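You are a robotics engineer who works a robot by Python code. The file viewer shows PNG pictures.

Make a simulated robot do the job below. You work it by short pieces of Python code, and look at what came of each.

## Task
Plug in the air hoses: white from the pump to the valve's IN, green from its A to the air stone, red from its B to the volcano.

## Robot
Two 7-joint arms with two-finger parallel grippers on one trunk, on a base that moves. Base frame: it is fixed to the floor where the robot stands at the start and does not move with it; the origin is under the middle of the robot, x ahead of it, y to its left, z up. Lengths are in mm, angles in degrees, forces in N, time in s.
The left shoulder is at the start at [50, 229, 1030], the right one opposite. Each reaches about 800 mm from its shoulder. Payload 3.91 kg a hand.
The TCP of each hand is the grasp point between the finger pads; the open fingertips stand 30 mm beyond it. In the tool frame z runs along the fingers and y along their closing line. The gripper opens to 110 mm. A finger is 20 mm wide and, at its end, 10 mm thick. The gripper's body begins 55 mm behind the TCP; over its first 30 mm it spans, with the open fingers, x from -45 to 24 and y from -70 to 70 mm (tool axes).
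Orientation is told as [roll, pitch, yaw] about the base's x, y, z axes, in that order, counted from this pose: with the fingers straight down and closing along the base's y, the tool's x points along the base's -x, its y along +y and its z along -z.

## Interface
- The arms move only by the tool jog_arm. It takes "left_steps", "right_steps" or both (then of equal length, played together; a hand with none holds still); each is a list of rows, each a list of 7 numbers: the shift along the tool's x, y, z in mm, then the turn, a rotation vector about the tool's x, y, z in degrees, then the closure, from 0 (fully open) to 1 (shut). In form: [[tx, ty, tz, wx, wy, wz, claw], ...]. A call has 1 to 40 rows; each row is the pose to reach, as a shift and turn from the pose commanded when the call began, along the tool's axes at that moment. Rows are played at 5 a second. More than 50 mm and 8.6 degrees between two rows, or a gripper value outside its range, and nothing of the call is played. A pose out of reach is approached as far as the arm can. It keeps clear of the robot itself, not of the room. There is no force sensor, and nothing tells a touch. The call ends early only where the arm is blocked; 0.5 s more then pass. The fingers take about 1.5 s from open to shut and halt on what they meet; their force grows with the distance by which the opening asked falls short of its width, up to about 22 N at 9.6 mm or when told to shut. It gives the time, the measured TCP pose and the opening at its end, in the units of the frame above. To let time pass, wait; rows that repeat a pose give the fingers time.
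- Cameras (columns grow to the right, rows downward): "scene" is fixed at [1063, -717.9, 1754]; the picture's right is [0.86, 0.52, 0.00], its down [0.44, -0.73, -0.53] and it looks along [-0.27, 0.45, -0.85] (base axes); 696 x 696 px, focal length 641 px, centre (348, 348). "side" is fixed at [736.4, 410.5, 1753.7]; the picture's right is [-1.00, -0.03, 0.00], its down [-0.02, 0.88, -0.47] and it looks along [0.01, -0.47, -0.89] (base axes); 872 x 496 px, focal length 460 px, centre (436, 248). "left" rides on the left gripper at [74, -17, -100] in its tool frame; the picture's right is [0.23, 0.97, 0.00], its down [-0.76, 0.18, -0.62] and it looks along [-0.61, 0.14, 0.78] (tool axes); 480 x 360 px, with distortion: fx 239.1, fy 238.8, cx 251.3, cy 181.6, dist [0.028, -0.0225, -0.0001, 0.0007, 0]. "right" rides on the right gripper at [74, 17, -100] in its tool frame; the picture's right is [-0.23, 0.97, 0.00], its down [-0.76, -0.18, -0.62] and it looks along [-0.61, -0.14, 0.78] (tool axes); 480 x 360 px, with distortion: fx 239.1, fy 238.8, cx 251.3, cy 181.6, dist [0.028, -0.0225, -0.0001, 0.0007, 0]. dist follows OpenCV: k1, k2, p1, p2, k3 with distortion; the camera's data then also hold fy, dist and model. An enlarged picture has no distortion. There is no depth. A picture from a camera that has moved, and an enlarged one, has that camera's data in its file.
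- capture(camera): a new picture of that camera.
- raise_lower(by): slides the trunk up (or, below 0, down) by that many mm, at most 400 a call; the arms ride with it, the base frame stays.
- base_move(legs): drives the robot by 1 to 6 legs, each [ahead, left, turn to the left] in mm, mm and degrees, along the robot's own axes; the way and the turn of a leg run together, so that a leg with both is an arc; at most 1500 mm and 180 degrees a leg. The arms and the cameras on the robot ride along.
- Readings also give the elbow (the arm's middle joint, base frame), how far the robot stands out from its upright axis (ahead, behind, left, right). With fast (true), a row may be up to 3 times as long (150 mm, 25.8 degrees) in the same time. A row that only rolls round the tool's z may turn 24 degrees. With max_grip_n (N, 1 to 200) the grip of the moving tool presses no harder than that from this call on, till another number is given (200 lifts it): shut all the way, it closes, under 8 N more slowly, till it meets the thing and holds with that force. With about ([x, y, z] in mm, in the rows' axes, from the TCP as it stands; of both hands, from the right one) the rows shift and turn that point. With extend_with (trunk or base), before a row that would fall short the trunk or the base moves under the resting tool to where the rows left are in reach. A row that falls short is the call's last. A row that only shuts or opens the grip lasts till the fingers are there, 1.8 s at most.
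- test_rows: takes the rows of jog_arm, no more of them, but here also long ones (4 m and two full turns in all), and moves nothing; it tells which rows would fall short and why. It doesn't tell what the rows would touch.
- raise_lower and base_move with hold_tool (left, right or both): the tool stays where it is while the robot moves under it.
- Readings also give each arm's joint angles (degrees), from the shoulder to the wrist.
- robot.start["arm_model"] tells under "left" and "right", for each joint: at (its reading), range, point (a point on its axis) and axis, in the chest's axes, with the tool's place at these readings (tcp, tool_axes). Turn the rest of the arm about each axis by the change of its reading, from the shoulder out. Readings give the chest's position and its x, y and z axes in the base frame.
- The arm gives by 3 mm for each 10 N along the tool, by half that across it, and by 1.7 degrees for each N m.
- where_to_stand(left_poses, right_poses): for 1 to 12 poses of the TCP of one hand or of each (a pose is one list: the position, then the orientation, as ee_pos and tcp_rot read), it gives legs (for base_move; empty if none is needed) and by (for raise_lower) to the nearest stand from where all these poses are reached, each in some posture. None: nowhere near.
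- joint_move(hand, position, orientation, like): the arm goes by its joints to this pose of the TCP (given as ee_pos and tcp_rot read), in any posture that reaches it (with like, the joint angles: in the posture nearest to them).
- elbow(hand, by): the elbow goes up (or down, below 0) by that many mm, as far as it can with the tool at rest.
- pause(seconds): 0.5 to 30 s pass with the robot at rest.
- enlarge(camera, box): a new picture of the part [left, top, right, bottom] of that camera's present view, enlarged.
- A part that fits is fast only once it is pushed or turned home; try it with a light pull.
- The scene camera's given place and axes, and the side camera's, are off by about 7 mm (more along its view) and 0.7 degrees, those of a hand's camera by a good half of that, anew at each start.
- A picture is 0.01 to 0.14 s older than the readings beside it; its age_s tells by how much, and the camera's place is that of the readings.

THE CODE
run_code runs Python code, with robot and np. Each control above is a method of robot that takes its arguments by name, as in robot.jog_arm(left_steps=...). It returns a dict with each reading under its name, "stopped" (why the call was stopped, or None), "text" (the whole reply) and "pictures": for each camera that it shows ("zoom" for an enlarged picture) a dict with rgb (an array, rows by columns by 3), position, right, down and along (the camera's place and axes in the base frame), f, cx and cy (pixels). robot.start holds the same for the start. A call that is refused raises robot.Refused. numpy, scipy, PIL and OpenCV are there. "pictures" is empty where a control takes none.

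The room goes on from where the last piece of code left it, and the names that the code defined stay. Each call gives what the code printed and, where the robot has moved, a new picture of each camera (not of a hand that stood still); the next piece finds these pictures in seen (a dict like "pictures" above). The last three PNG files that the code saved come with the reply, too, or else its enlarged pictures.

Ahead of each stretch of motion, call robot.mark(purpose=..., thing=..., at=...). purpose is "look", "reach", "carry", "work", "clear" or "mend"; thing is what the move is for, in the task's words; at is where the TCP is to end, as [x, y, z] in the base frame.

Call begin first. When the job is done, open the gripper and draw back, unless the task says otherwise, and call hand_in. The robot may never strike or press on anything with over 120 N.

Request:
begin()

```text
The code runs in /workdir/runs/start0.
clock: 0.0
left_ee_pos: [439.8, 199.2, 956.1]
left_tcp_rot: [0.0, 0.0, 0.0]
left_width: 109.8
left_joint angles: [84.9, 42.7, -61.5, 103.7, 92.3, -115.2, 60.6]
left_elbow: [287.0, 425.5, 1020.1]
right_ee_pos: [369.0, -193.2, 978.2]
right_tcp_rot: [0.1, -0.1, 0.0]
right_width: 109.8
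right_joint angles: [89.2, 47.3, -61.0, 117.7, -76.4, 115.2, -106.7]
right_elbow: [273.2, -444.6, 1036.2]
trunk travel left (down, up): [-250.0, 253.0]
robot x, y, heading: [-1.0, -2.3, 0.0]
stands out: [487.0, 295.0, 498.0, 514.0]
chest position: [-0.3, -0.5, 1028.8]
chest axes: [[1.0, 0.0, 0.0], [0.0, 1.0, 0.0], [0.0, 0.0, 1.0]]
at 0 s; pictures: scene, right, left, side
```

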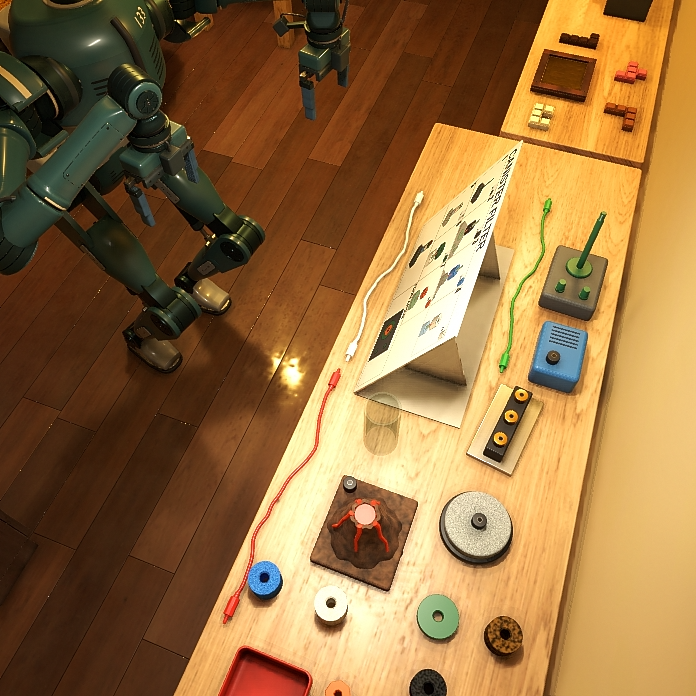

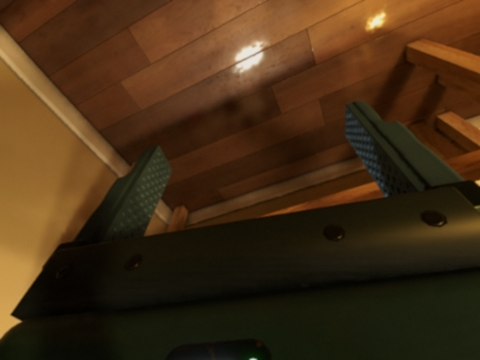

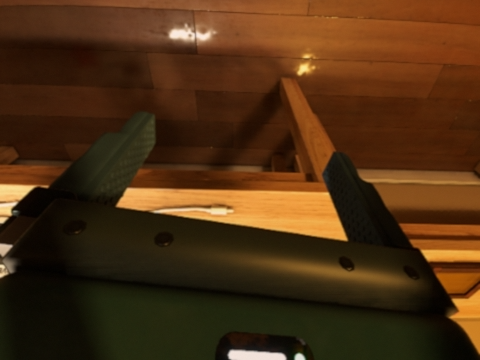

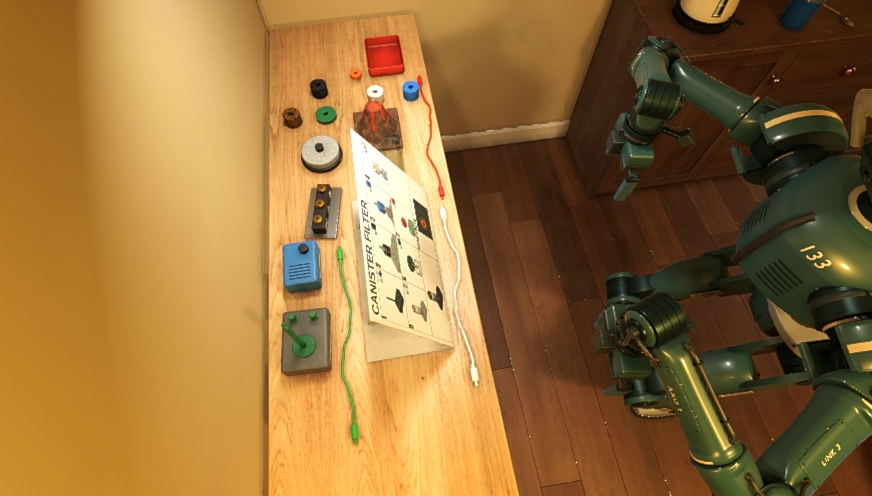

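```python
import numpy as np, json
from PIL import Image
print(robot.start.keys())
for k,v in robot.start.items():
    if k not in('pictures','text'): print(k,v)
for k,v in robot.start['pictures'].items():
    print(k,{a:b for a,b in v.items() if a!='rgb'})
z=robot.enlarge(camera='scene',box=[450,310,610,490])
print({a:b for a,b in z['pictures']['zoom'].items() if a!='rgb'})
z=robot.enlarge(camera='side',box=[270,120,380,300])
z=robot.enlarge(camera='scene',box=[340,130,540,430])
```

```text
dict_keys(['stopped', 'text', 'clock', 'left_ee_pos', 'left_tcp_rot', 'left_width', 'left_joint angles', 'left_elbow', 'right_ee_pos', 'right_tcp_rot', 'right_width', 'right_joint angles', 'right_elbow', 'trunk travel left (down, up)', 'robot x, y, heading', 'stands out', 'chest position', 'chest axes', 'pictures', 'arm_model'])
stopped None
clock 0.0
left_ee_pos [439.8, 199.2, 956.1]
left_tcp_rot [0.0, 0.0, 0.0]
left_width 109.8
left_joint angles [84.9, 42.7, -61.5, 103.7, 92.3, -115.2, 60.6]
left_elbow [287.0, 425.5, 1020.1]
right_ee_pos [369.0, -193.2, 978.2]
right_tcp_rot [0.1, -0.1, 0.0]
right_width 109.8
right_joint angles [89.2, 47.3, -61.0, 117.7, -76.4, 115.2, -106.7]
right_elbow [273.2, -444.6, 1036.2]
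trunk travel left (down, up) [-250.0, 253.0]
robot x, y, heading [-1.0, -2.3, 0.0]
stands out [487.0, 295.0, 498.0, 514.0]
chest position [-0.3, -0.5, 1028.8]
chest axes [[1.0, 0.0, 0.0], [0.0, 1.0, 0.0], [0.0, 0.0, 1.0]]
arm_model {'left': {'at': [84.88, 42.67, -61.52, 103.73, 92.3, -115.17, 60.63], 'range': [[-66.0, 170.0], [-23.0, 147.0], [-147.0, 147.0], [2.0, 144.0], [-164.0, 164.0], [-115.0, 115.0], [-172.0, 172.0]], 'point': [[50.0, 164.6, 0.0], [50.0, 229.0, 0.0], [118.1, 292.0, -6.1], [289.8, 426.2, -11.9], [349.6, 360.5, 29.7], [440.2, 199.6, 116.4], [440.2, 199.6, 61.4]], 'axis': [[0.0, -1.0, 0.0], [0.0892, 0.0, 0.996], [-0.7324, -0.6777, 0.0656], [0.2435, -0.3506, -0.9043], [-0.4439, 0.7888, -0.4253], [-0.8715, -0.4904, -0.0001], [-0.0001, 0.0, 1.0]], 'slides': [False, False, False, False, False, False, False], 'tcp': [440.2, 199.6, -73.6], 'tool_axes': [[-1.0, 0.0, -0.0001], [0.0, 1.0, 0.0], [0.0001, 0.0, -1.0]]}, 'right': {'at': [89.2, 47.32, -61.05, 117.69, -76.43, 115.16, -106.74], 'range': [[-66.0, 170.0], [-23.0, 147.0], [-147.0, 147.0], [2.0, 144.0], [-164.0, 164.0], [-115.0, 115.0], [-172.0, 172.0]], 'point': [[50.0, -164.6, 0.0], [50.0, -229.0, 0.0], [113.0, -297.4, -0.9], [273.1, -445.0, 6.6], [316.2, -369.3, 51.6], [369.3, -192.5, 138.3], [369.3, -192.5, 83.3]], 'axis': [[0.0, -1.0, 0.0], [-0.0139, 0.0, -0.9999], [0.6778, -0.7352, -0.0095], [-0.3437, -0.3282, 0.8799], [0.2605, 0.8669, 0.4251], [-0.9577, 0.2878, -0.0001], [0.0, -0.0001, -1.0]], 'slides': [False, False, False, False, False, False, False], 'tcp': [369.3, -192.5, -51.7], 'tool_axes': [[-1.0, -0.0001, 0.0], [-0.0001, 1.0, -0.0001], [0.0, -0.0001, -1.0]]}}
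scene {'position': array([1063. , -717.9, 1754. ]), 'right': array([0.8568, 0.5157, 0.    ]), 'down': array([ 0.4372, -0.7263, -0.5304]), 'along': array([-0.2735,  0.4544, -0.8477]), 'f': 641.1, 'cx': 348.0, 'cy': 348.0, 'age_s': 0.111}
right {'position': array([ 295. , -175.9, 1079.4]), 'right': array([2.279e-01, 9.737e-01, 6.000e-04]), 'down': array([ 0.7616, -0.1786,  0.623 ]), 'along': array([ 0.6066, -0.1415, -0.7822]), 'f': 239.1, 'cx': 251.3, 'cy': 181.6, 'fy': 238.8, 'dist': array([ 0.028 , -0.0225, -0.0001,  0.0007,  0.    ]), 'model': 'radial', 'age_s': 0.029}
left {'position': array([ 367.4,  181.7, 1055.8]), 'right': array([-2.264e-01,  9.740e-01, -9.000e-04]), 'down': array([0.7625, 0.1778, 0.6221]), 'along': array([ 0.6061,  0.1402, -0.7829]), 'f': 239.1, 'cx': 251.3, 'cy': 181.6, 'fy': 238.8, 'dist': array([ 0.028 , -0.0225, -0.0001,  0.0007,  0.    ]), 'model': 'radial', 'age_s': 0.035}
side {'position': array([ 736.4,  410.5, 1753.7]), 'right': array([-0.9997, -0.025 ,  0.    ]), 'down': array([-0.0221,  0.8847, -0.4657]), 'along': array([ 0.0116, -0.4655, -0.885 ]), 'f': 460.1, 'cx': 436.0, 'cy': 248.0, 'age_s': 0.055}
{'position': array([1063. , -717.9, 1754. ]), 'right': array([0.8568, 0.5157, 0.    ]), 'down': array([ 0.4372, -0.7263, -0.5304]), 'along': array([-0.2735,  0.4544, -0.8477]), 'f': 2478.8, 'cx': -355.7, 'cy': 146.9, 'age_s': 0.111}
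at 0 s; pictures: 002_zoom.png, 003_zoom.png, 004_zoom.png
```

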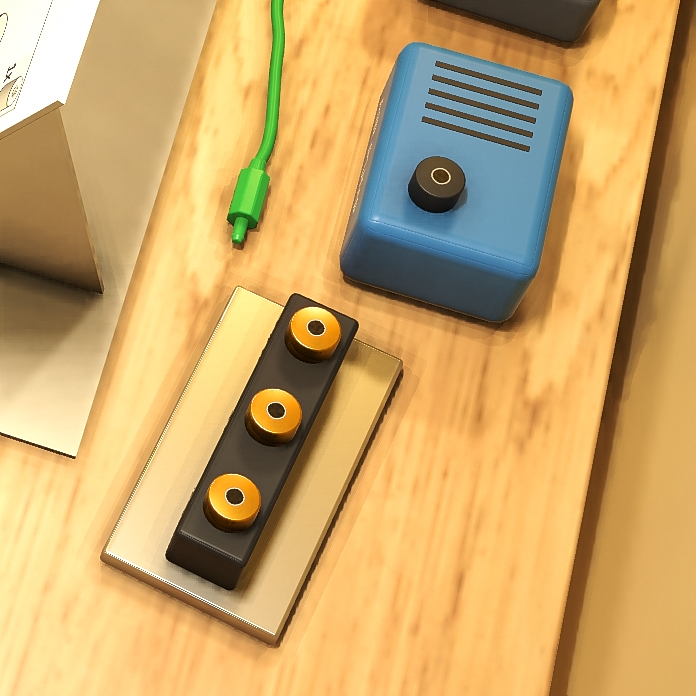

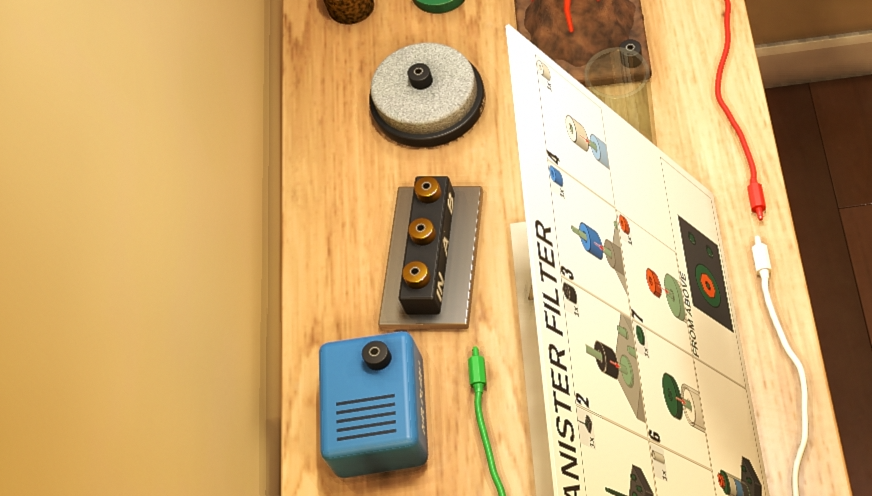

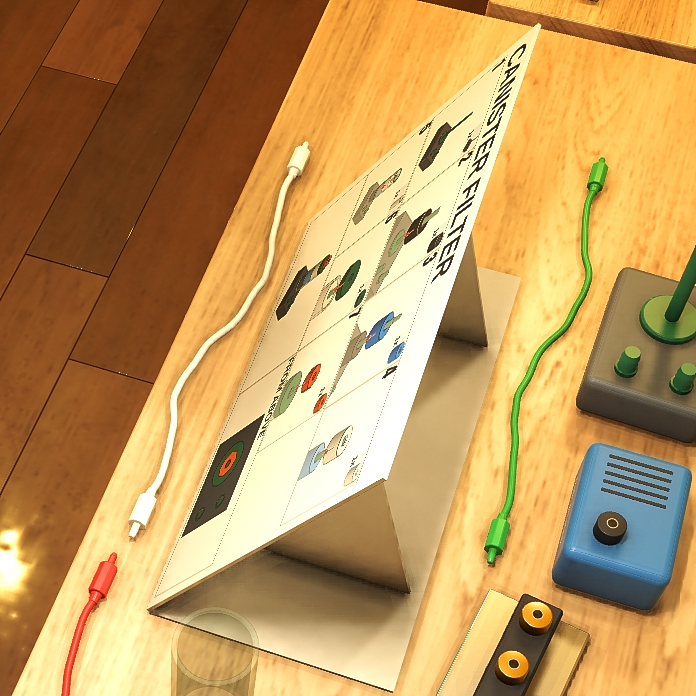

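```python
import cv2
from scipy.spatial.transform import Rotation as Rot
np.set_printoptions(precision=2,suppress=True,linewidth=150)
Z={}
def zoom(name,cam,box):
    z=robot.enlarge(camera=cam,box=box)['pictures']['zoom']; Z[name]=z; return z
def ray(p,u,v):
    if 'dist' in p:
        K=np.array([[p['f'],0,p['cx']],[0,p.get('fy',p['f']),p['cy']],[0,0,1]])
        xy=cv2.undistortPoints(np.array([[[u,v]]],float),K,np.array(p['dist']))[0,0]
    else: xy=[(u-p['cx'])/p['f'],(v-p['cy'])/p.get('fy',p['f'])]
    d=np.array(p['along'])+xy[0]*np.array(p['right'])+xy[1]*np.array(p['down'])
    return np.array(p['position'],float),d/np.linalg.norm(d)
def proj(p,X):
    d=np.array(X,float)-p['position']; z=d@p['along']; x=d@p['right']/z; y=d@p['down']/z
    if 'dist' in p:
        k1,k2,p1,p2,k3=p['dist']; r2=x*x+y*y; f=1+k1*r2+k2*r2*r2+k3*r2**3
        x,y=x*f+2*p1*x*y+p2*(r2+2*x*x), y*f+p1*(r2+2*y*y)+2*p2*x*y
    return np.array([p['cx']+p['f']*x,p['cy']+p.get('fy',p['f'])*y])
def tri(*obs):
    A=np.zeros((3,3));b=np.zeros(3);rs=[ray(*o) for o in obs]
    for o,d in rs:
        M=np.eye(3)-np.outer(d,d);A+=M;b+=M@o
    X=np.linalg.solve(A,b)
    return X,[round(float(np.linalg.norm(np.cross(X-o,d))),1) for o,d in rs]
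def onz(p,u,v,z):
    o,d=ray(p,u,v); return o+d*(z-o[2])/d[2]
zoom('s1','scene',[300,300,420,420])
zoom('s2','scene',[300,440,440,580])
zoom('d1','side',[390,170,510,240])
```

```text
at 0 s; pictures: 005_zoom.png, 006_zoom.png, 007_zoom.png
```

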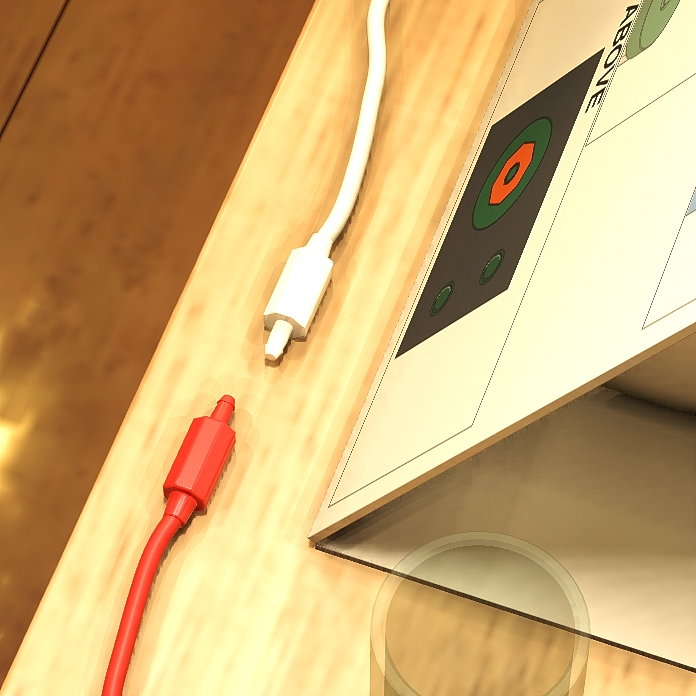

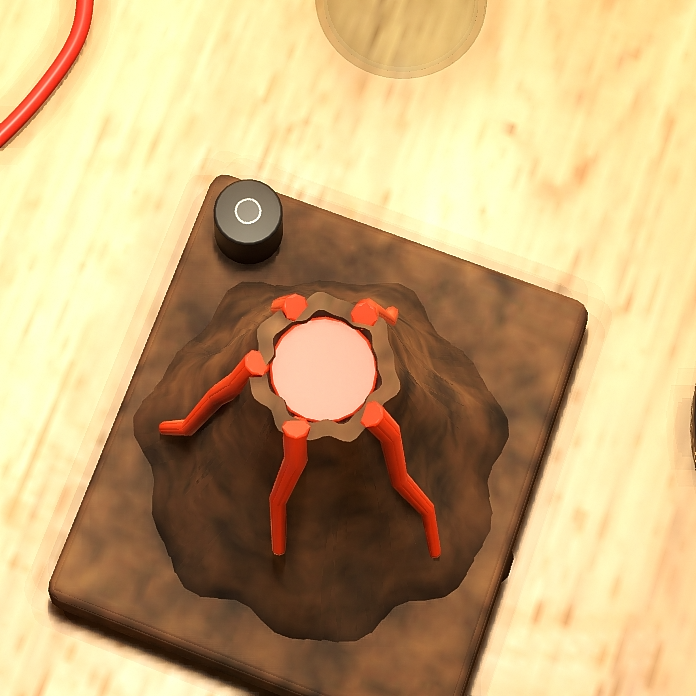

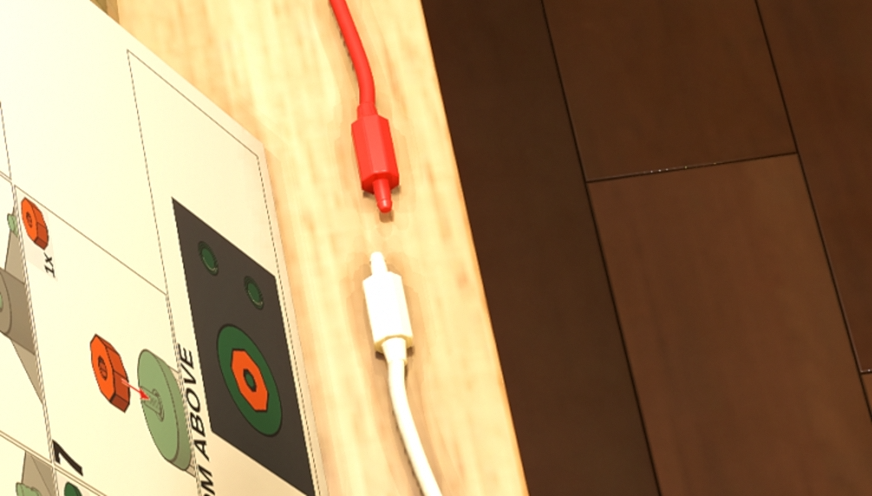

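```python
zoom('d2','side',[260,180,400,270])
zoom('d3','side',[290,95,430,185])
zoom('s3','scene',[460,330,590,460])
```

```text
at 0 s; pictures: 008_zoom.png, 009_zoom.png, 010_zoom.png
```

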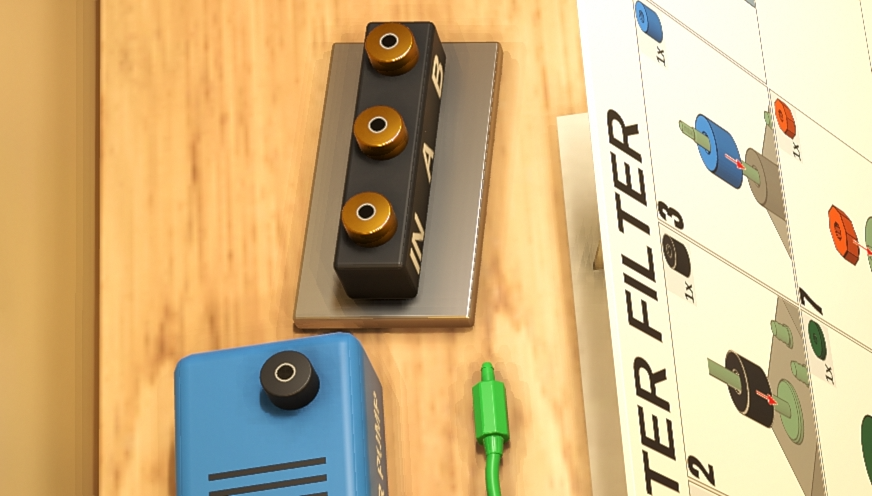

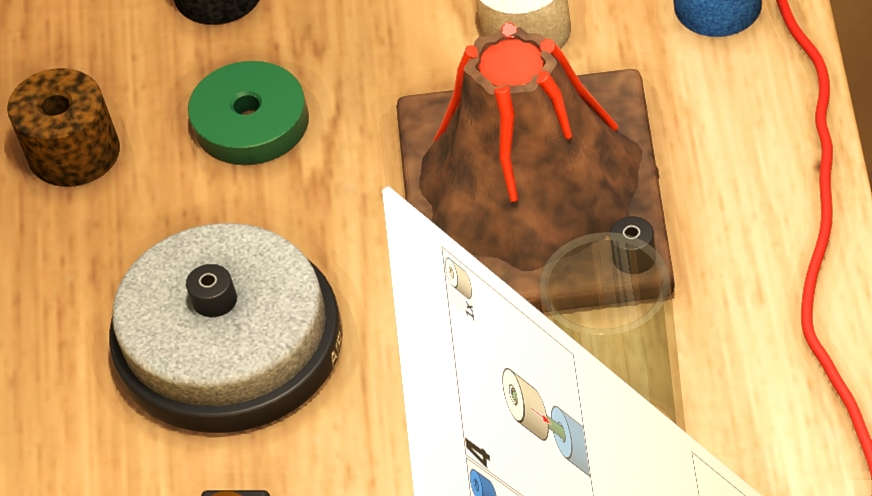

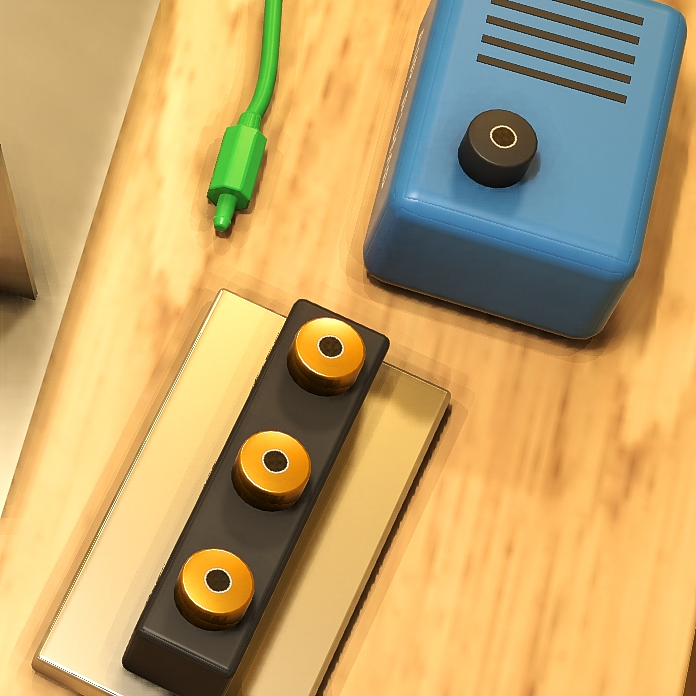

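```python
zoom('s4','scene',[420,470,540,590])
zoom('s5','scene',[390,130,570,310])
zoom('d4','side',[330,340,500,460])
```

```text
at 0 s; pictures: 011_zoom.png, 012_zoom.png, 013_zoom.png
```

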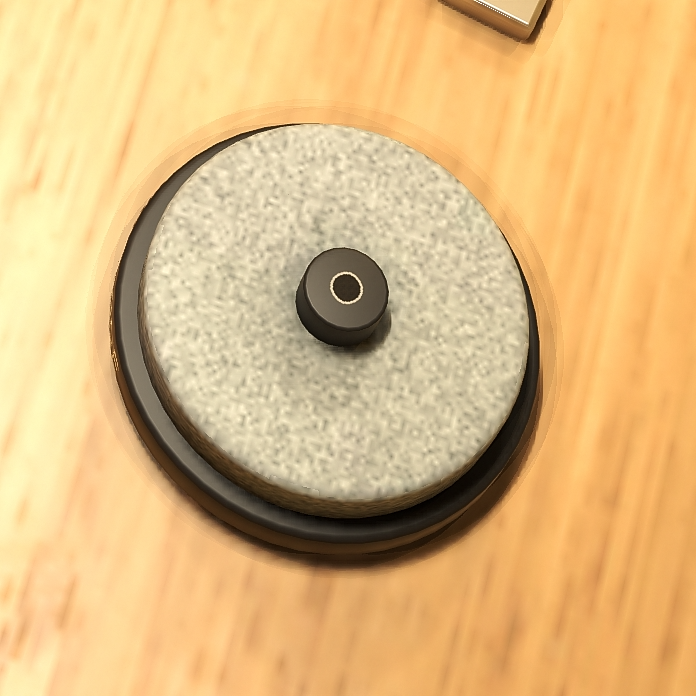

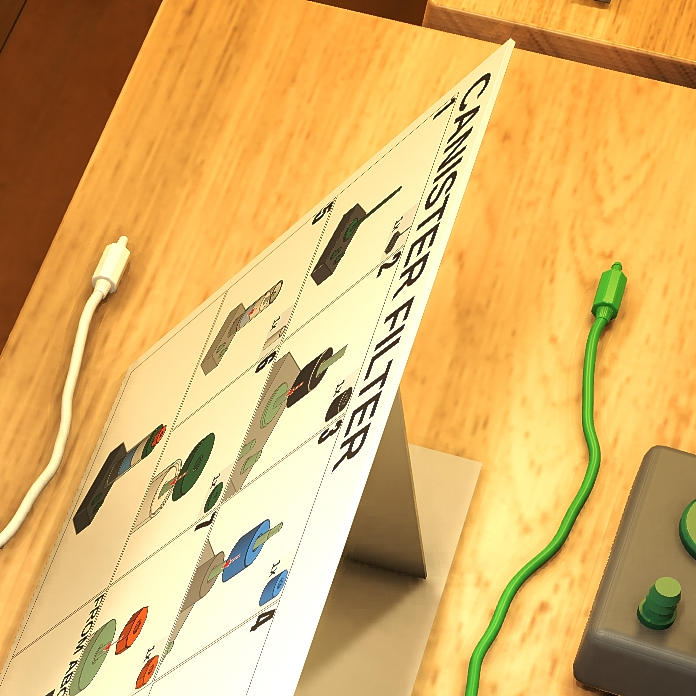

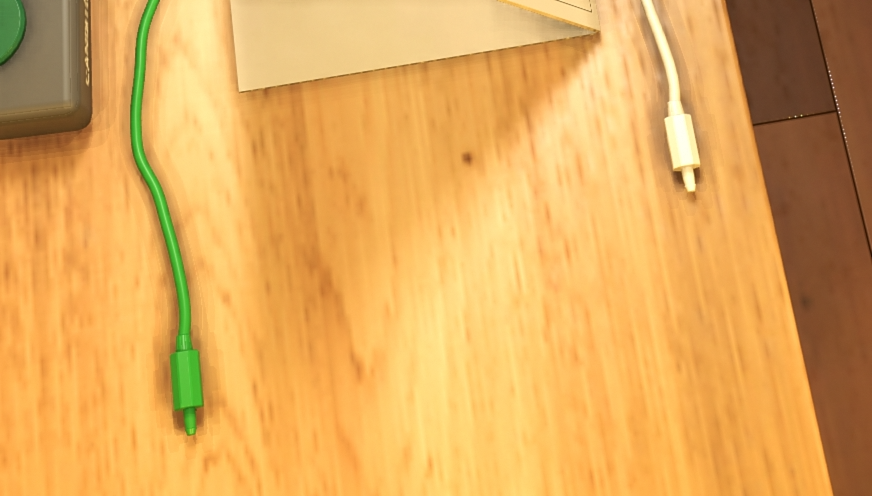

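```python
zoom('s6','scene',[190,540,310,660])
zoom('d5','side',[350,50,470,130])
zoom('d6','side',[260,280,400,390])
```

```text
at 0 s; pictures: 014_zoom.png, 015_zoom.png, 016_zoom.png
```

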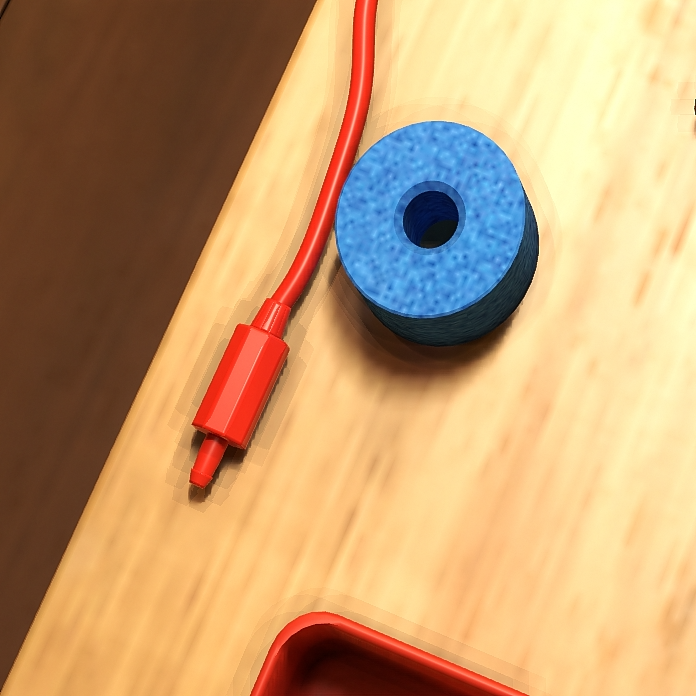

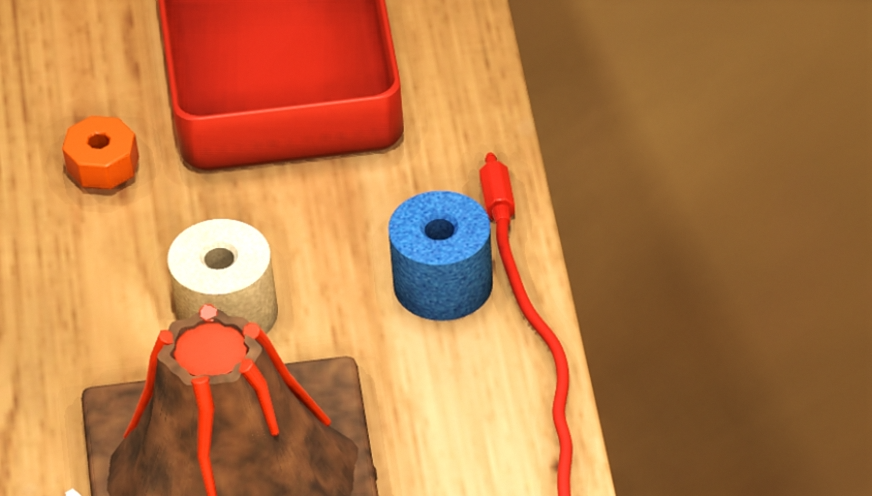

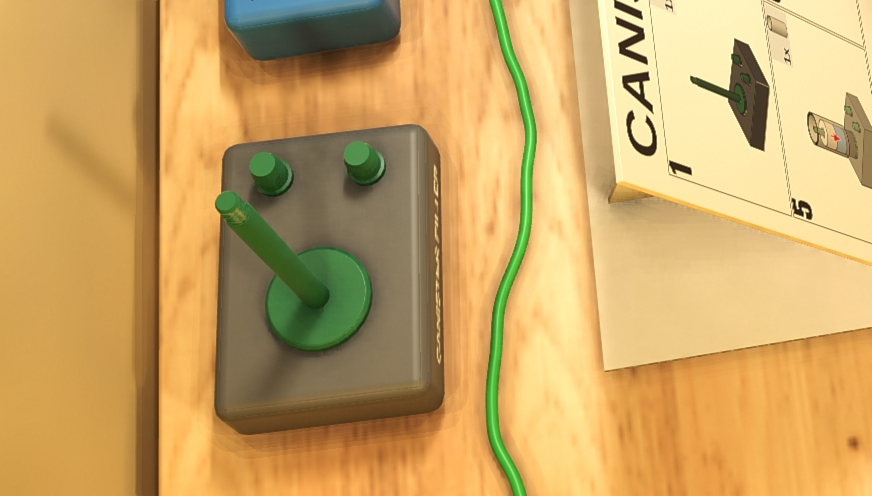

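```python
S0=robot.start['pictures']['scene']; D0=robot.start['pictures']['side']
Z['S0']=S0;Z['D0']=D0
corr={
'pump':(('s3',503,136),('d2',285,372)),
'IN':(('s3',330,346),('d2',366,212)),
'A':(('s3',275,461),('d2',377.5,124)),
'B':(('s3',218,580),('d2',389,41)),
'stone':(('s4',346,288),('d3',208,280.5)),
'volc':(('s2',248,211),('d3',632,232)),
'g1tip':(('s3',221,228),('d2',488,365)),
'g1back':(('s3',251,117),('d2',493.5,452)),
'w1tip':(('s1',272,356),('d1',376.5,254)),
'w1back':(('s1',320,237),('d1',396,360)),
'r1tip':(('s1',228,398),('d1',386,209)),
'r1back':(('s1',177,520),('d1',366,104)),
'r2tip':(('s6',199,483),('d5',491,155)),
'r2back':(('s6',279,303),('d5',503,228)),
'w2tip':(('s5',124,238),('d4',691,189)),
'w2back':(('s5',100,292),('d4',675,102)),
'g2tip':(('s5',618,264),('d4',191,432)),
'g2back':(('s5',601,319),('d4',184,336)),
'cardTopR':(('S0',458,336),('d3',387,188)),
'cardTopL':(('s5',513,40),('d6',614,190)),
'cardBotR':(('s1',312,540),('d1',262,143)),
'cardBackL':(('s5',481,463),('d4',240,92)),
'cardBotL':(('s5',130,368),('d4',598,32)),
'glasstop':(('s1',481,632),('d3',606,283)),
'volctop':(('s2',324,369),('d3',511,63)),
'bluetop':(('s6',431,219),('d5',440,228)),
'rod':(('S0',603,213),('d6',228,202)),
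'valvecorner':(('s3',222,290),('d2',473,319)),
}
P={}
for k,(a,b) in corr.items():
    X,e=tri((Z[a[0]],a[1],a[2]),(Z[b[0]],b[1],b[2]));P[k]=X;print(k,X,e)
for k in ['g1','g2','w1','w2','r1','r2']:
    d=P[k+'tip']-P[k+'back'];print(k,d,np.linalg.norm(d))
```

```text
pump [1060.13  -64.35  835.89] [10.7, 10.7]
IN [1042.83 -151.07  819.88] [10.5, 10.5]
A [1044.08 -196.    820.24] [10.4, 10.4]
B [1045.25 -240.37  820.  ] [10.3, 10.3]
stone [1072.01 -374.19  816.02] [9.9, 9.9]
volc [ 875.08 -418.94  802.32] [10.2, 10.2]
g1tip [ 993.42 -101.22  774.53] [11.6, 11.6]
g1back [985.03 -58.01 776.8 ] [11.3, 11.3]
w1tip [ 748.81 -220.42  775.61] [11.3, 11.3]
w1back [ 740.45 -176.14  776.9 ] [10.5, 10.5]
r1tip [ 745.36 -239.88  775.39] [10.8, 10.8]
r1back [ 754.06 -284.37  776.66] [11.5, 11.5]
r2tip [ 824.61 -681.37  776.93] [10.4, 10.4]
r2back [ 816.42 -636.82  773.61] [9.6, 9.6]
w2tip [668.49 220.52 777.21] [12.0, 12.0]
w2back [676.15 177.42 777.56] [12.2, 12.2]
g2tip [908.09 338.61 776.78] [12.8, 12.8]
g2back [915.74 295.75 776.79] [12.5, 12.5]
cardTopR [ 937.02 -239.68 1029.94] [10.0, 10.0]
cardTopL [ 859.92  171.1  1027.85] [8.4, 8.4]
cardBotR [ 791.47 -268.39  774.04] [11.4, 11.4]
cardBackL [900.12 175.57 770.76] [12.0, 12.0]
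cardBotL [714.82 140.58 773.05] [11.4, 11.4]
glasstop [ 873.52 -319.26  883.07] [10.1, 10.1]
volctop [ 929.98 -467.37  864.  ] [9.4, 9.4]
bluetop [ 843.7  -604.15  803.48] [10.0, 10.0]
rod [1026.78  156.2   957.32] [10.2, 10.2]
valvecorner [1002.89 -123.31  775.75] [11.9, 11.9]
g1 [  8.39 -43.21  -2.27] 44.07055666820572
g2 [-7.64 42.86 -0.01] 43.53854164204604
w1 [  8.36 -44.28  -1.29] 45.08347517198148
w2 [-7.66 43.1  -0.34] 43.77385901992647
r1 [-8.7  44.48 -1.27] 45.34493598615352
r2 [  8.19 -44.55   3.32] 45.41889563392181
at 0 s; pictures: none, as the robot has not moved
```

```python
zoom('sL','scene',[265,10,385,130])
zoom('sR','scene',[105,115,225,235])
zoom('dR','side',[570,110,715,210])
for h in ['left','right']:
    p=np.array(robot.start[h+'_ee_pos'])
    for s in (-1,1):
        X=p+[0,s*60,-30]
        print(h,s,proj(Z['sL' if h=='left' else 'sR'],X),proj(Z['dR'],X),proj(D0,X))
```

```text
left -1 [210.43 617.06] [ 221.03 1089.92] [599.16 329.74]
left 1 [396.47 426.52] [ 269.01 1421.31] [608.83 396.56]
right -1 [191.9  619.02] [272.7  227.15] [609.58 155.79]
right 1 [452.29 369.48] [315.59 452.5 ] [618.22 201.22]
at 0 s; pictures: 017_zoom.png, 018_zoom.png, 019_zoom.png
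```

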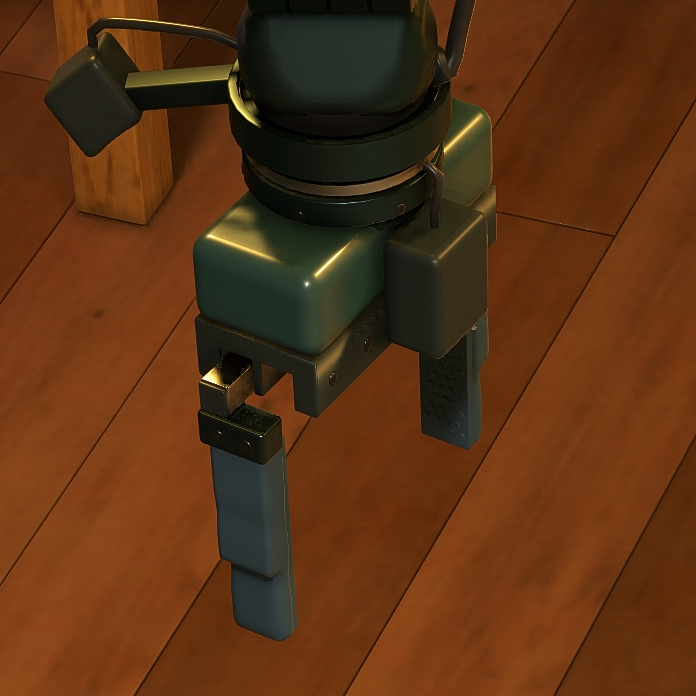

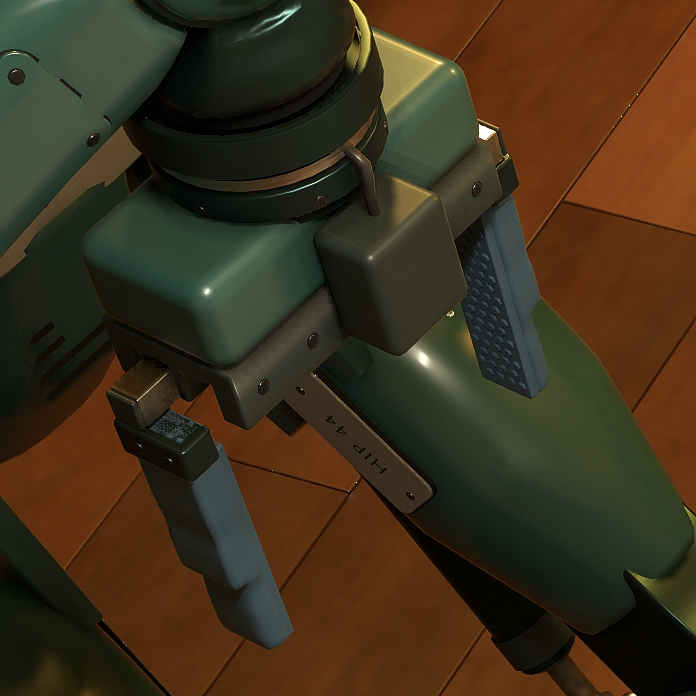

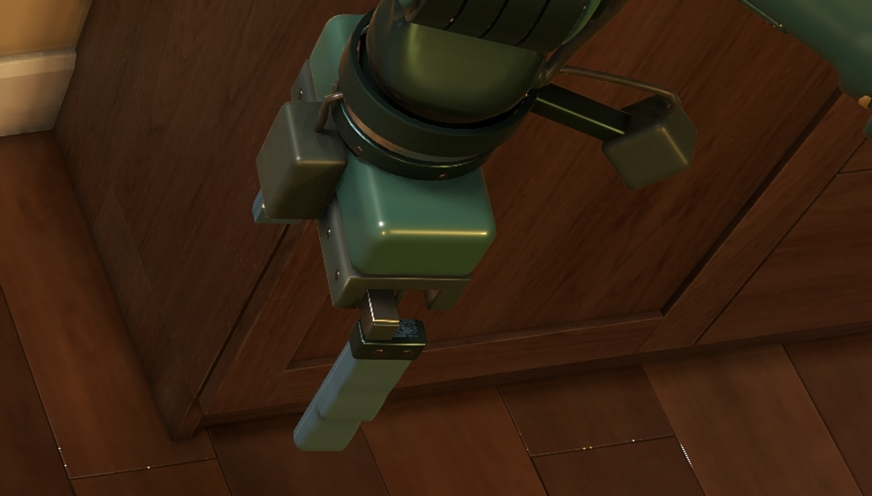

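```python
zoom('sB','scene',[0,60,320,380])
zoom('dB','side',[520,220,872,440])
zoom('lw','left',[120,150,300,270])
```

```text
at 0 s; pictures: 020_zoom.png, 021_zoom.png, 022_zoom.png
```

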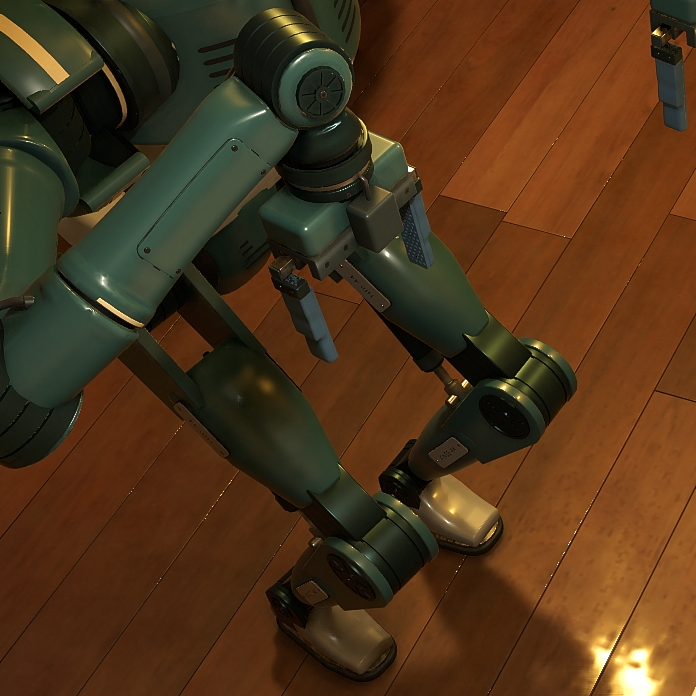

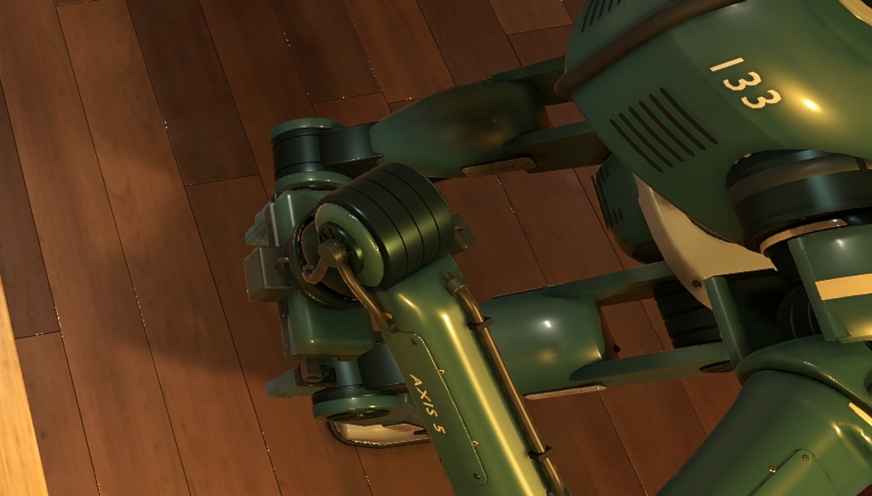

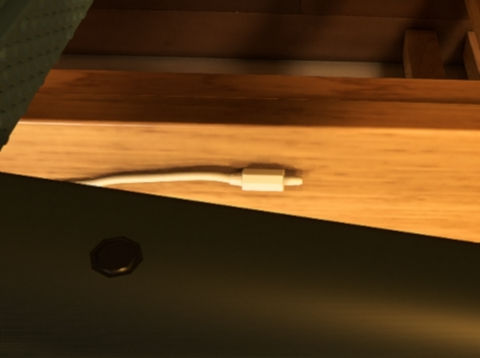

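```python
from scipy.optimize import least_squares
def camname(p):
    if np.linalg.norm(p['position']-S0['position'])<1: return 'scene'
    if np.linalg.norm(p['position']-D0['position'])<1: return 'side'
    return None
CAL={'scene':np.zeros(6),'side':np.zeros(6),'left':np.zeros(6),'right':np.zeros(6)}
def adj(p,c):
    # c: shift (camera axes) and rotation (camera axes, deg)
    q=dict(p); M=np.array([p['right'],p['down'],p['along']]).T
    U,_,Vt=np.linalg.svd(M); M=U@Vt
    q['position']=p['position']+M@c[:3]
    M2=M@Rot.from_rotvec(np.radians(c[3:6])).as_matrix()
    q['right'],q['down'],q['along']=M2.T
    return q
ZC={k:camname(v) for k,v in Z.items()}; ZC['lw']='left'
Lp=np.array(robot.start['left_ee_pos']);Rp=np.array(robot.start['right_ee_pos'])
known=[('sL',Lp+[0,55,-30],444.5,440),('sL',Lp+[0,-65,-30],258,632),('sR',Rp+[0,55,-30],508,388),('sR',Rp+[0,-65,-30],247,638),
       ('dR',Rp+[0,65,-30],322,450.5),('dR',Rp+[10,-55,-30],254,222),('dB',Lp+[10,60,-30],267,390)]
obs={k:list(v) for k,v in corr.items()}
obs['w2tip'].append(('lw',302,181));obs['w2back'].append(('lw',229,179))
sig={k:0.5 for k in obs}
for k in ['pump','IN','A','B','stone','volc']: sig[k]=0.2
for k in ['cardTopR','cardTopL','cardBotR','cardBotL','rod','glasstop','valvecorner','volctop']: sig[k]=2
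def bundle():
    names=list(obs); cams=['scene','side','left','right']
    def res(x):
        C={c:x[6*i:6*i+6] for i,c in enumerate(cams)}; r=[]
        for c in cams:
            s=1 if c in('scene','side') else .55
            r+=list(C[c][:3]/(s*np.array([4,4,7])))+list(C[c][3:]/(s*.45))
        A={k:adj(Z[k],C[ZC[k]]) for k in used}
        for n,X,u,v in known:
            p=A[n]; d=(X-p['position'])@p['along']; r+=list((proj(p,X)-[u,v])*d/p['f']/1.2)
        pts=x[25:].reshape(-1,3)
        for k,X in zip(names,pts):
            for n,u,v in obs[k]:
                p=A[n]; d=(X-p['position'])@p['along']; r+=list((proj(p,X)-[u,v])*d/p['f']/sig[k])
            if k[-3:]=='tip' or k[-4:]=='back': r.append((X[2]-x[24])/1.0)
        return np.array(r)
    used={o[0] for v in obs.values() for o in v}|{k[0] for k in known}
    x0=np.r_[np.concatenate([CAL[c] for c in cams]),776,np.concatenate([P[k] for k in names])]
    s=least_squares(res,x0,loss='soft_l1',f_scale=2)
    for i,c in enumerate(cams): CAL[c]=s.x[6*i:6*i+6]
    for k,X in zip(names,s.x[25:].reshape(-1,3)): P[k]=X
    print('cost',s.cost,'plug z',s.x[24],CAL); return s
s=bundle()
def C(n): return adj(Z[n],CAL[ZC[n]])
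for k in obs: print(k,P[k],tri(*[(C(n),u,v) for n,u,v in obs[k]])[1])
print(s.fun[24:38])
```

```text
cost 16.764670452790334 plug z 767.7413188594528 {'scene': array([-2.59, -0.39, -2.76,  0.  , -0.81,  0.16]), 'side': array([ 1.02,  2.23, -2.7 , -0.14, -0.2 ,  0.14]), 'left': array([ 1.85,  0.53,  3.76, -0.04,  0.18, -0.03]), 'right': array([-0.,  0.,  0.,  0., -0., -0.])}
pump [1054.64  -65.13  828.67] [0.0, 0.0]
IN [1037.38 -152.55  812.52] [0.1, 0.1]
A [1038.75 -197.79  812.9 ] [0.1, 0.1]
B [1040.04 -242.47  812.65] [0.0, 0.0]
stone [1067.32 -377.21  808.54] [0.0, 0.0]
volc [ 868.84 -423.3   794.73] [0.1, 0.1]
g1tip [ 987.36 -102.65  766.89] [0.4, 0.4]
g1back [978.86 -59.14 768.45] [0.0, 0.0]
w1tip [ 740.94 -223.79  767.58] [0.2, 0.2]
w1back [ 732.36 -179.18  768.45] [0.6, 0.6]
r1tip [ 737.5  -243.42  767.46] [0.2, 0.2]
r1back [ 746.31 -288.29  768.35] [0.6, 0.6]
r2tip [ 818.22 -688.81  768.31] [0.3, 0.3]
r2back [ 809.99 -643.52  766.07] [0.6, 0.6]
w2tip [658.71 221.07 767.44] [0.2, 0.3, 0.4]
w2back [666.66 176.99 768.08] [0.3, 0.4, 0.5]
g2tip [900.46 340.32 767.69] [0.2, 0.2]
g2back [908.26 297.12 767.8 ] [0.0, 0.0]
cardTopR [ 931.76 -241.64 1024.96] [1.5, 1.5]
cardTopL [ 853.28  171.43 1022.04] [1.4, 1.4]
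cardBotR [ 784.08 -271.97  765.99] [0.5, 0.5]
cardBackL [892.75 175.91 762.  ] [0.1, 0.1]
cardBotL [705.81 140.17 763.83] [0.6, 0.6]
glasstop [ 867.4  -322.55  876.52] [0.4, 0.4]
volctop [ 924.55 -471.65  857.14] [0.0, 0.0]
bluetop [ 837.51 -610.43  795.68] [0.1, 0.1]
rod [1020.94  156.92  951.18] [0.3, 0.3]
valvecorner [ 996.98 -124.85  767.72] [0.8, 0.8]
[ 0.15 -0.29  0.51 -0.17 -0.5   0.26  0.39  0.4  -0.28 -0.33  0.54  0.48  0.35  0.22]
at 0 s; pictures: none, as the robot has not moved
```

```python
TZ=760.3
e1=onz(C('S0'),436,124,TZ);e2=onz(C('S0'),174,695,TZ);e3=onz(C('D0'),415,12,TZ);e4=onz(C('D0'),517,495,TZ)
b1=onz(C('S0'),641,170,TZ);b2=onz(C('S0'),545,695,TZ);b3=onz(C('D0'),270,29,TZ);b4=onz(C('D0'),269,495,TZ)
print(e1,e2,e3,e4,b1,b2,b3,b4)
d=e1-e3; TH=np.degrees(np.arctan2(-d[0],d[1]));print(TH)
RT=Rot.from_euler('z',TH,degrees=True).as_matrix()
def T(X): return RT.T@np.array(X,float)
def B(X): return RT@np.array(X,float)
for e in (e1,e2,e3,e4,b1,b2,b3,b4): print(T(e))
for k in P: print(k,T(P[k]))
print('knee R',tri((C('sB'),400,545),(C('dB'),300,150)))
print('wall base', T(onz(C('D0'),447,150,0)),T(onz(C('D0'),568,137,0)),T(onz(C('D0'),592,196,0)))
for n,pts,z in [('s3',[(395,200),(632,272)],817),('s3',[(365,270),(592,338)],TZ),('d6',[(222,150),(425,125),(215,410),(432,392)],795),('d6',[(442,408),(240,432)],TZ),('d6',[(226,20),(385,5)],817)]:
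    for u,v in pts: print(n,u,v,T(onz(C(n),u,v,z)))
# ortho map
def ortho(p,z,xr=(600,1150),yr=(-1000,400),s=1):
    Xs=np.arange(xr[1],xr[0],-1/s);Ys=np.arange(yr[1],yr[0],-1/s)
    G=np.stack([*np.meshgrid(Xs,Ys,indexing='ij'),np.full((len(Xs),len(Ys)),z)],-1)@RT.T
    d=G-p['position'];zz=d@p['along']
    u=p['cx']+p['f']*(d@p['right'])/zz;v=p['cy']+p['f']*(d@p['down'])/zz
    im=cv2.remap(np.ascontiguousarray(p['rgb']),(u-.5).astype('f4'),(v-.5).astype('f4'),cv2.INTER_CUBIC)
    for x in range(xr[0]//100*100,xr[1],100):
        r=int((xr[1]-x)*s);cv2.line(im,(0,r),(im.shape[1],r),(0,0,255),1);cv2.putText(im,str(x),(2,r-2),0,.4,(0,0,255))
    for y in range(yr[0]//100*100,yr[1],100):
        c=int((yr[1]-y)*s);cv2.line(im,(c,0),(c,im.shape[0]),(0,0,255),1);cv2.putText(im,str(y),(c+2,12),0,.4,(0,0,255))
    return im
Image.fromarray(np.vstack([ortho(C('S0'),764),ortho(C('D0'),764)])).save('ortho.png')
```

```text
[580.89 438.92 760.3 ] [ 812.96 -797.66  760.3 ] [ 843.88 -992.86  760.3 ] [584.98 420.74 760.3 ] [1038.74  530.32  760.3 ] [1246.98 -533.84  760.3 ] [1312.17 -898.76  760.3 ] [1057.61  432.32  760.3 ]
10.407991072952598
[650.62 326.76 760.3 ]
[ 655.48 -931.4   760.3 ]
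[  650.62 -1128.97   760.3 ]
[651.36 308.14 760.3 ]
[1117.46  333.94  760.3 ]
[1130.02 -750.33  760.3 ]
[ 1128.21 -1121.02   760.3 ]
[1118.31  234.15  760.3 ]
pump [1025.52 -254.58  828.67]
IN [ 992.76 -337.45  812.52]
A [ 985.93 -382.19  812.9 ]
B [ 979.12 -426.37  812.65]
stone [ 981.61 -563.82  808.54]
volc [ 778.08 -573.3   794.73]
g1tip [ 952.57 -279.33  766.89]
g1back [ 952.07 -235.    768.45]
w1tip [ 688.32 -353.97  767.58]
w1back [ 687.94 -308.53  768.45]
r1tip [ 681.39 -372.65  767.46]
r1back [ 681.94 -418.37  768.35]
r2tip [ 680.32 -825.29  768.31]
r2back [ 680.41 -779.27  766.07]
w2tip [687.81  98.44 767.44]
w2back [687.66  53.64 768.08]
g2tip [947.13 172.04 767.69]
g2back [947.   128.15 767.8 ]
cardTopR [ 872.77 -406.   1024.96]
cardTopL [ 870.21   14.46 1022.04]
cardBotR [ 722.05 -409.14  765.99]
cardBackL [909.85  11.74 762.  ]
cardBotL [719.52  10.36 763.83]
glasstop [ 794.86 -473.95  876.52]
volctop [ 824.13 -630.91  857.14]
bluetop [ 713.45 -751.69  795.68]
rod [1032.49  -30.1   951.18]
valvecorner [ 958.02 -302.9   767.72]
knee R (array([ 201.47, -146.46,  447.09]), [6.2, 6.2])
wall base [  524.91 -1154.37     0.  ] [  -76.16 -1139.26     0.  ] [ -84.1  -785.39    0.  ]
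s3 395 200 [ 999.83 -281.81  817.  ]
s3 632 272 [1074.17 -281.73  817.  ]
s3 365 270 [1001.5  -274.41  760.3 ]
s3 592 338 [1076.12 -273.59  760.3 ]
d6 222 150 [1081.22 -116.27  795.  ]
d6 425 125 [ 982.9  -113.55  795.  ]
d6 215 410 [1084.86   10.08  795.  ]
d6 432 392 [986.02  17.53 795.  ]
d6 442 408 [988.5   16.61 760.3 ]
d6 240 432 [1083.56   12.84  760.3 ]
d6 226 20 [1072.54 -174.84  817.  ]
d6 385 5 [ 995.1  -170.53  817.  ]
at 0 s; pictures: ortho.png
```

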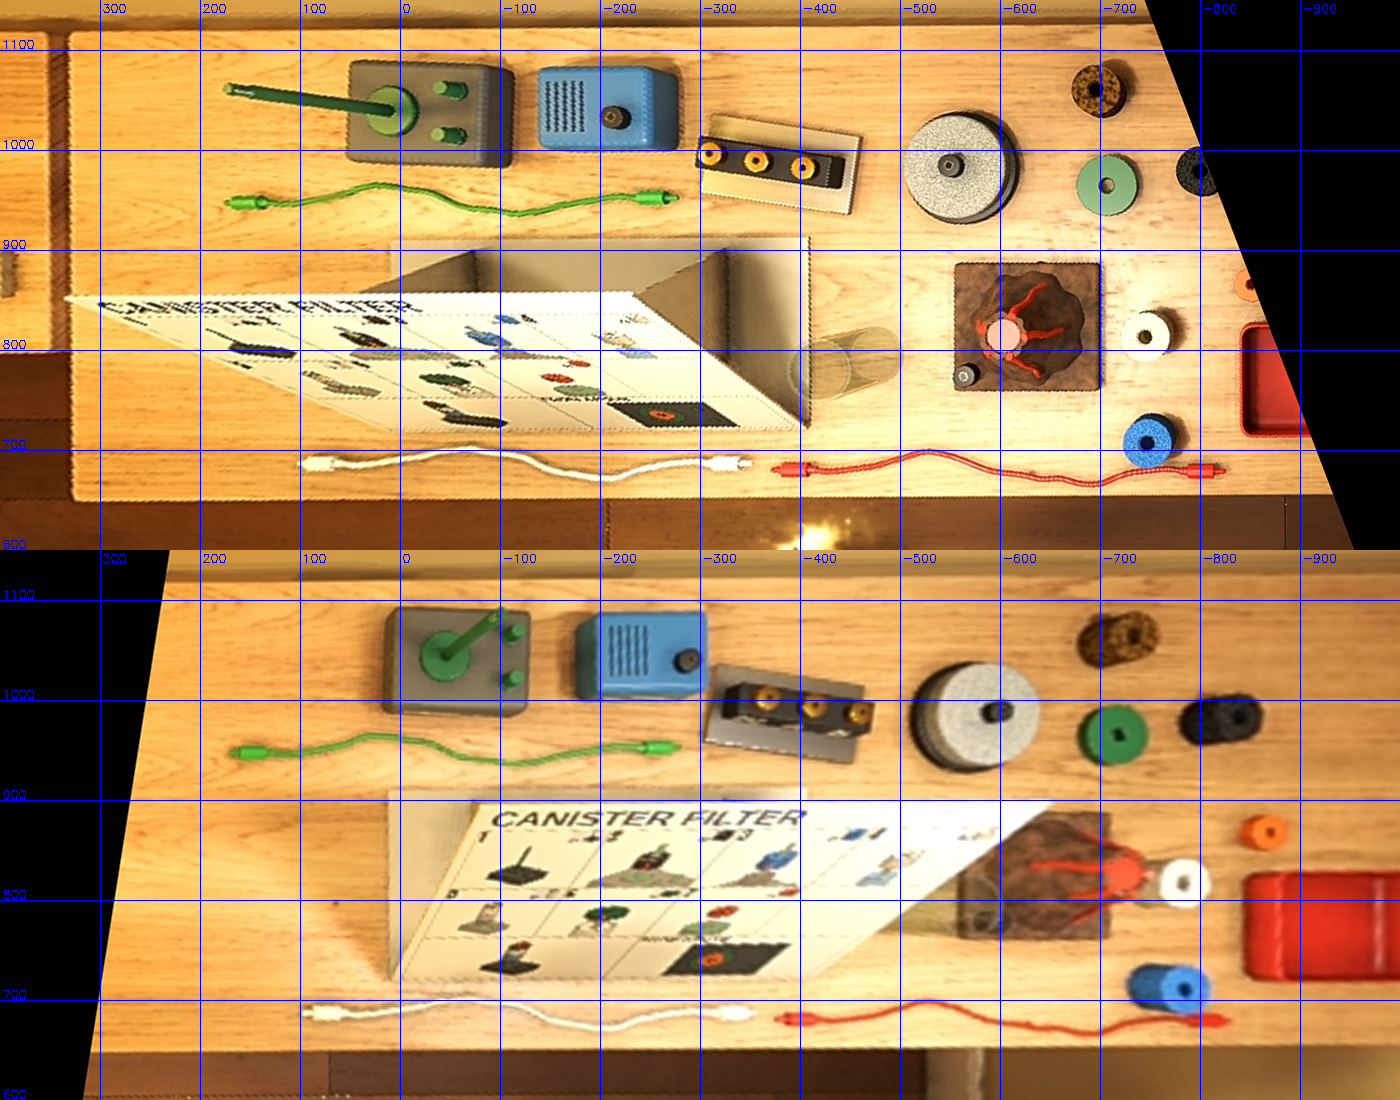

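```python
R0=np.diag([-1.,1,-1])
def rpy2R(r): return Rot.from_euler('xyz',r,degrees=True).as_matrix()@R0
def R2rpy(R): return Rot.from_matrix(R@R0.T).as_euler('xyz',degrees=True)
AM=robot.start['arm_model']
def rotm(a,t):
    K=np.array([[0,-a[2],a[1]],[a[2],0,-a[0]],[-a[1],a[0],0]]);return np.eye(3)+np.sin(t)*K+(1-np.cos(t))*K@K
AMn={h:dict(at=np.array(m['at']),pt=np.array(m['point']),ax=np.array(m['axis'])/np.linalg.norm(m['axis'],axis=1)[:,None],tcp=np.array(m['tcp']),Rt=np.array(m['tool_axes']).T,rng=np.array(m['range'])) for h,m in AM.items()}
def fk(h,q):
    m=AMn[h];R=np.eye(3);t=np.zeros(3);pts=[];axs=[]
    for i in range(7):
        pts.append(R@m['pt'][i]+t);axs.append(R@m['ax'][i])
        Ri=rotm(m['ax'][i],np.radians(q[i]-m['at'][i]));t=t+R@(m['pt'][i]-Ri@m['pt'][i]);R=R@Ri
    return R@m['tcp']+t,R@m['Rt'],np.array(pts),np.array(axs)
def hand_boxes(h,w):
    s=-1 if h=='left' else 1
    return [((-10,w/2,10),(10,w/2+10,30)),((-10,-w/2-10,10),(10,-w/2,30)),
            ((-11,w/2,-50),(11,w/2+15,10)),((-11,-w/2-15,-50),(11,-w/2,10)),
            ((-24,-62,-103),(24,62,-55)),((-45,-18,-100),(-24,18,-58)),
            ((62,s*17-15,-127),(98,s*17+15,-94)),((30,s*12-7,-128),(70,s*12+7,-114))]
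def draw_boxes(im,p,pos,R,boxes,col=(255,255,0)):
    for lo,hi in boxes:
        c=np.array([[x,y,z] for x in(lo[0],hi[0]) for y in(lo[1],hi[1]) for z in(lo[2],hi[2])])@R.T+pos
        uv=[tuple(np.round(proj(p,x)).astype(int).tolist()) for x in c]
        for i in range(8):
            for b in(1,2,4):
                if not i&b: cv2.line(im,uv[i],uv[i|b],col,1,cv2.LINE_AA)
st=robot.start
ims=[]
for n,h in [('sR','right'),('sL','left'),('dR','right'),('sB','right')]:
    p=C(n);im=np.clip(p['rgb'].astype(float)*1.8,0,255).astype('u1').copy()
    draw_boxes(im,p,np.array(st[h+'_ee_pos']),rpy2R(st[h+'_tcp_rot']),hand_boxes(h,110))
    _,_,pts,_=fk(h,st[h+'_joint angles']);pts=pts+st['chest position']
    for X,r in [(pts[5],48),(pts[3],60),(pts[5]*.75+pts[3]*.25,38),(pts[5]*.5+pts[3]*.5,44),(pts[6],40)]:
        cv2.circle(im,tuple(np.round(proj(p,X)).astype(int).tolist()),int(r*p['f']/((X-p['position'])@p['along'])),(0,255,255),1)
    ims.append(cv2.copyMakeBorder(im,0,696-im.shape[0],0,872-im.shape[1],0))
Image.fromarray(np.vstack([np.hstack(ims[:2]),np.hstack(ims[2:])])).save('ov.png')
```

```text
at 0 s; pictures: ov.png
```

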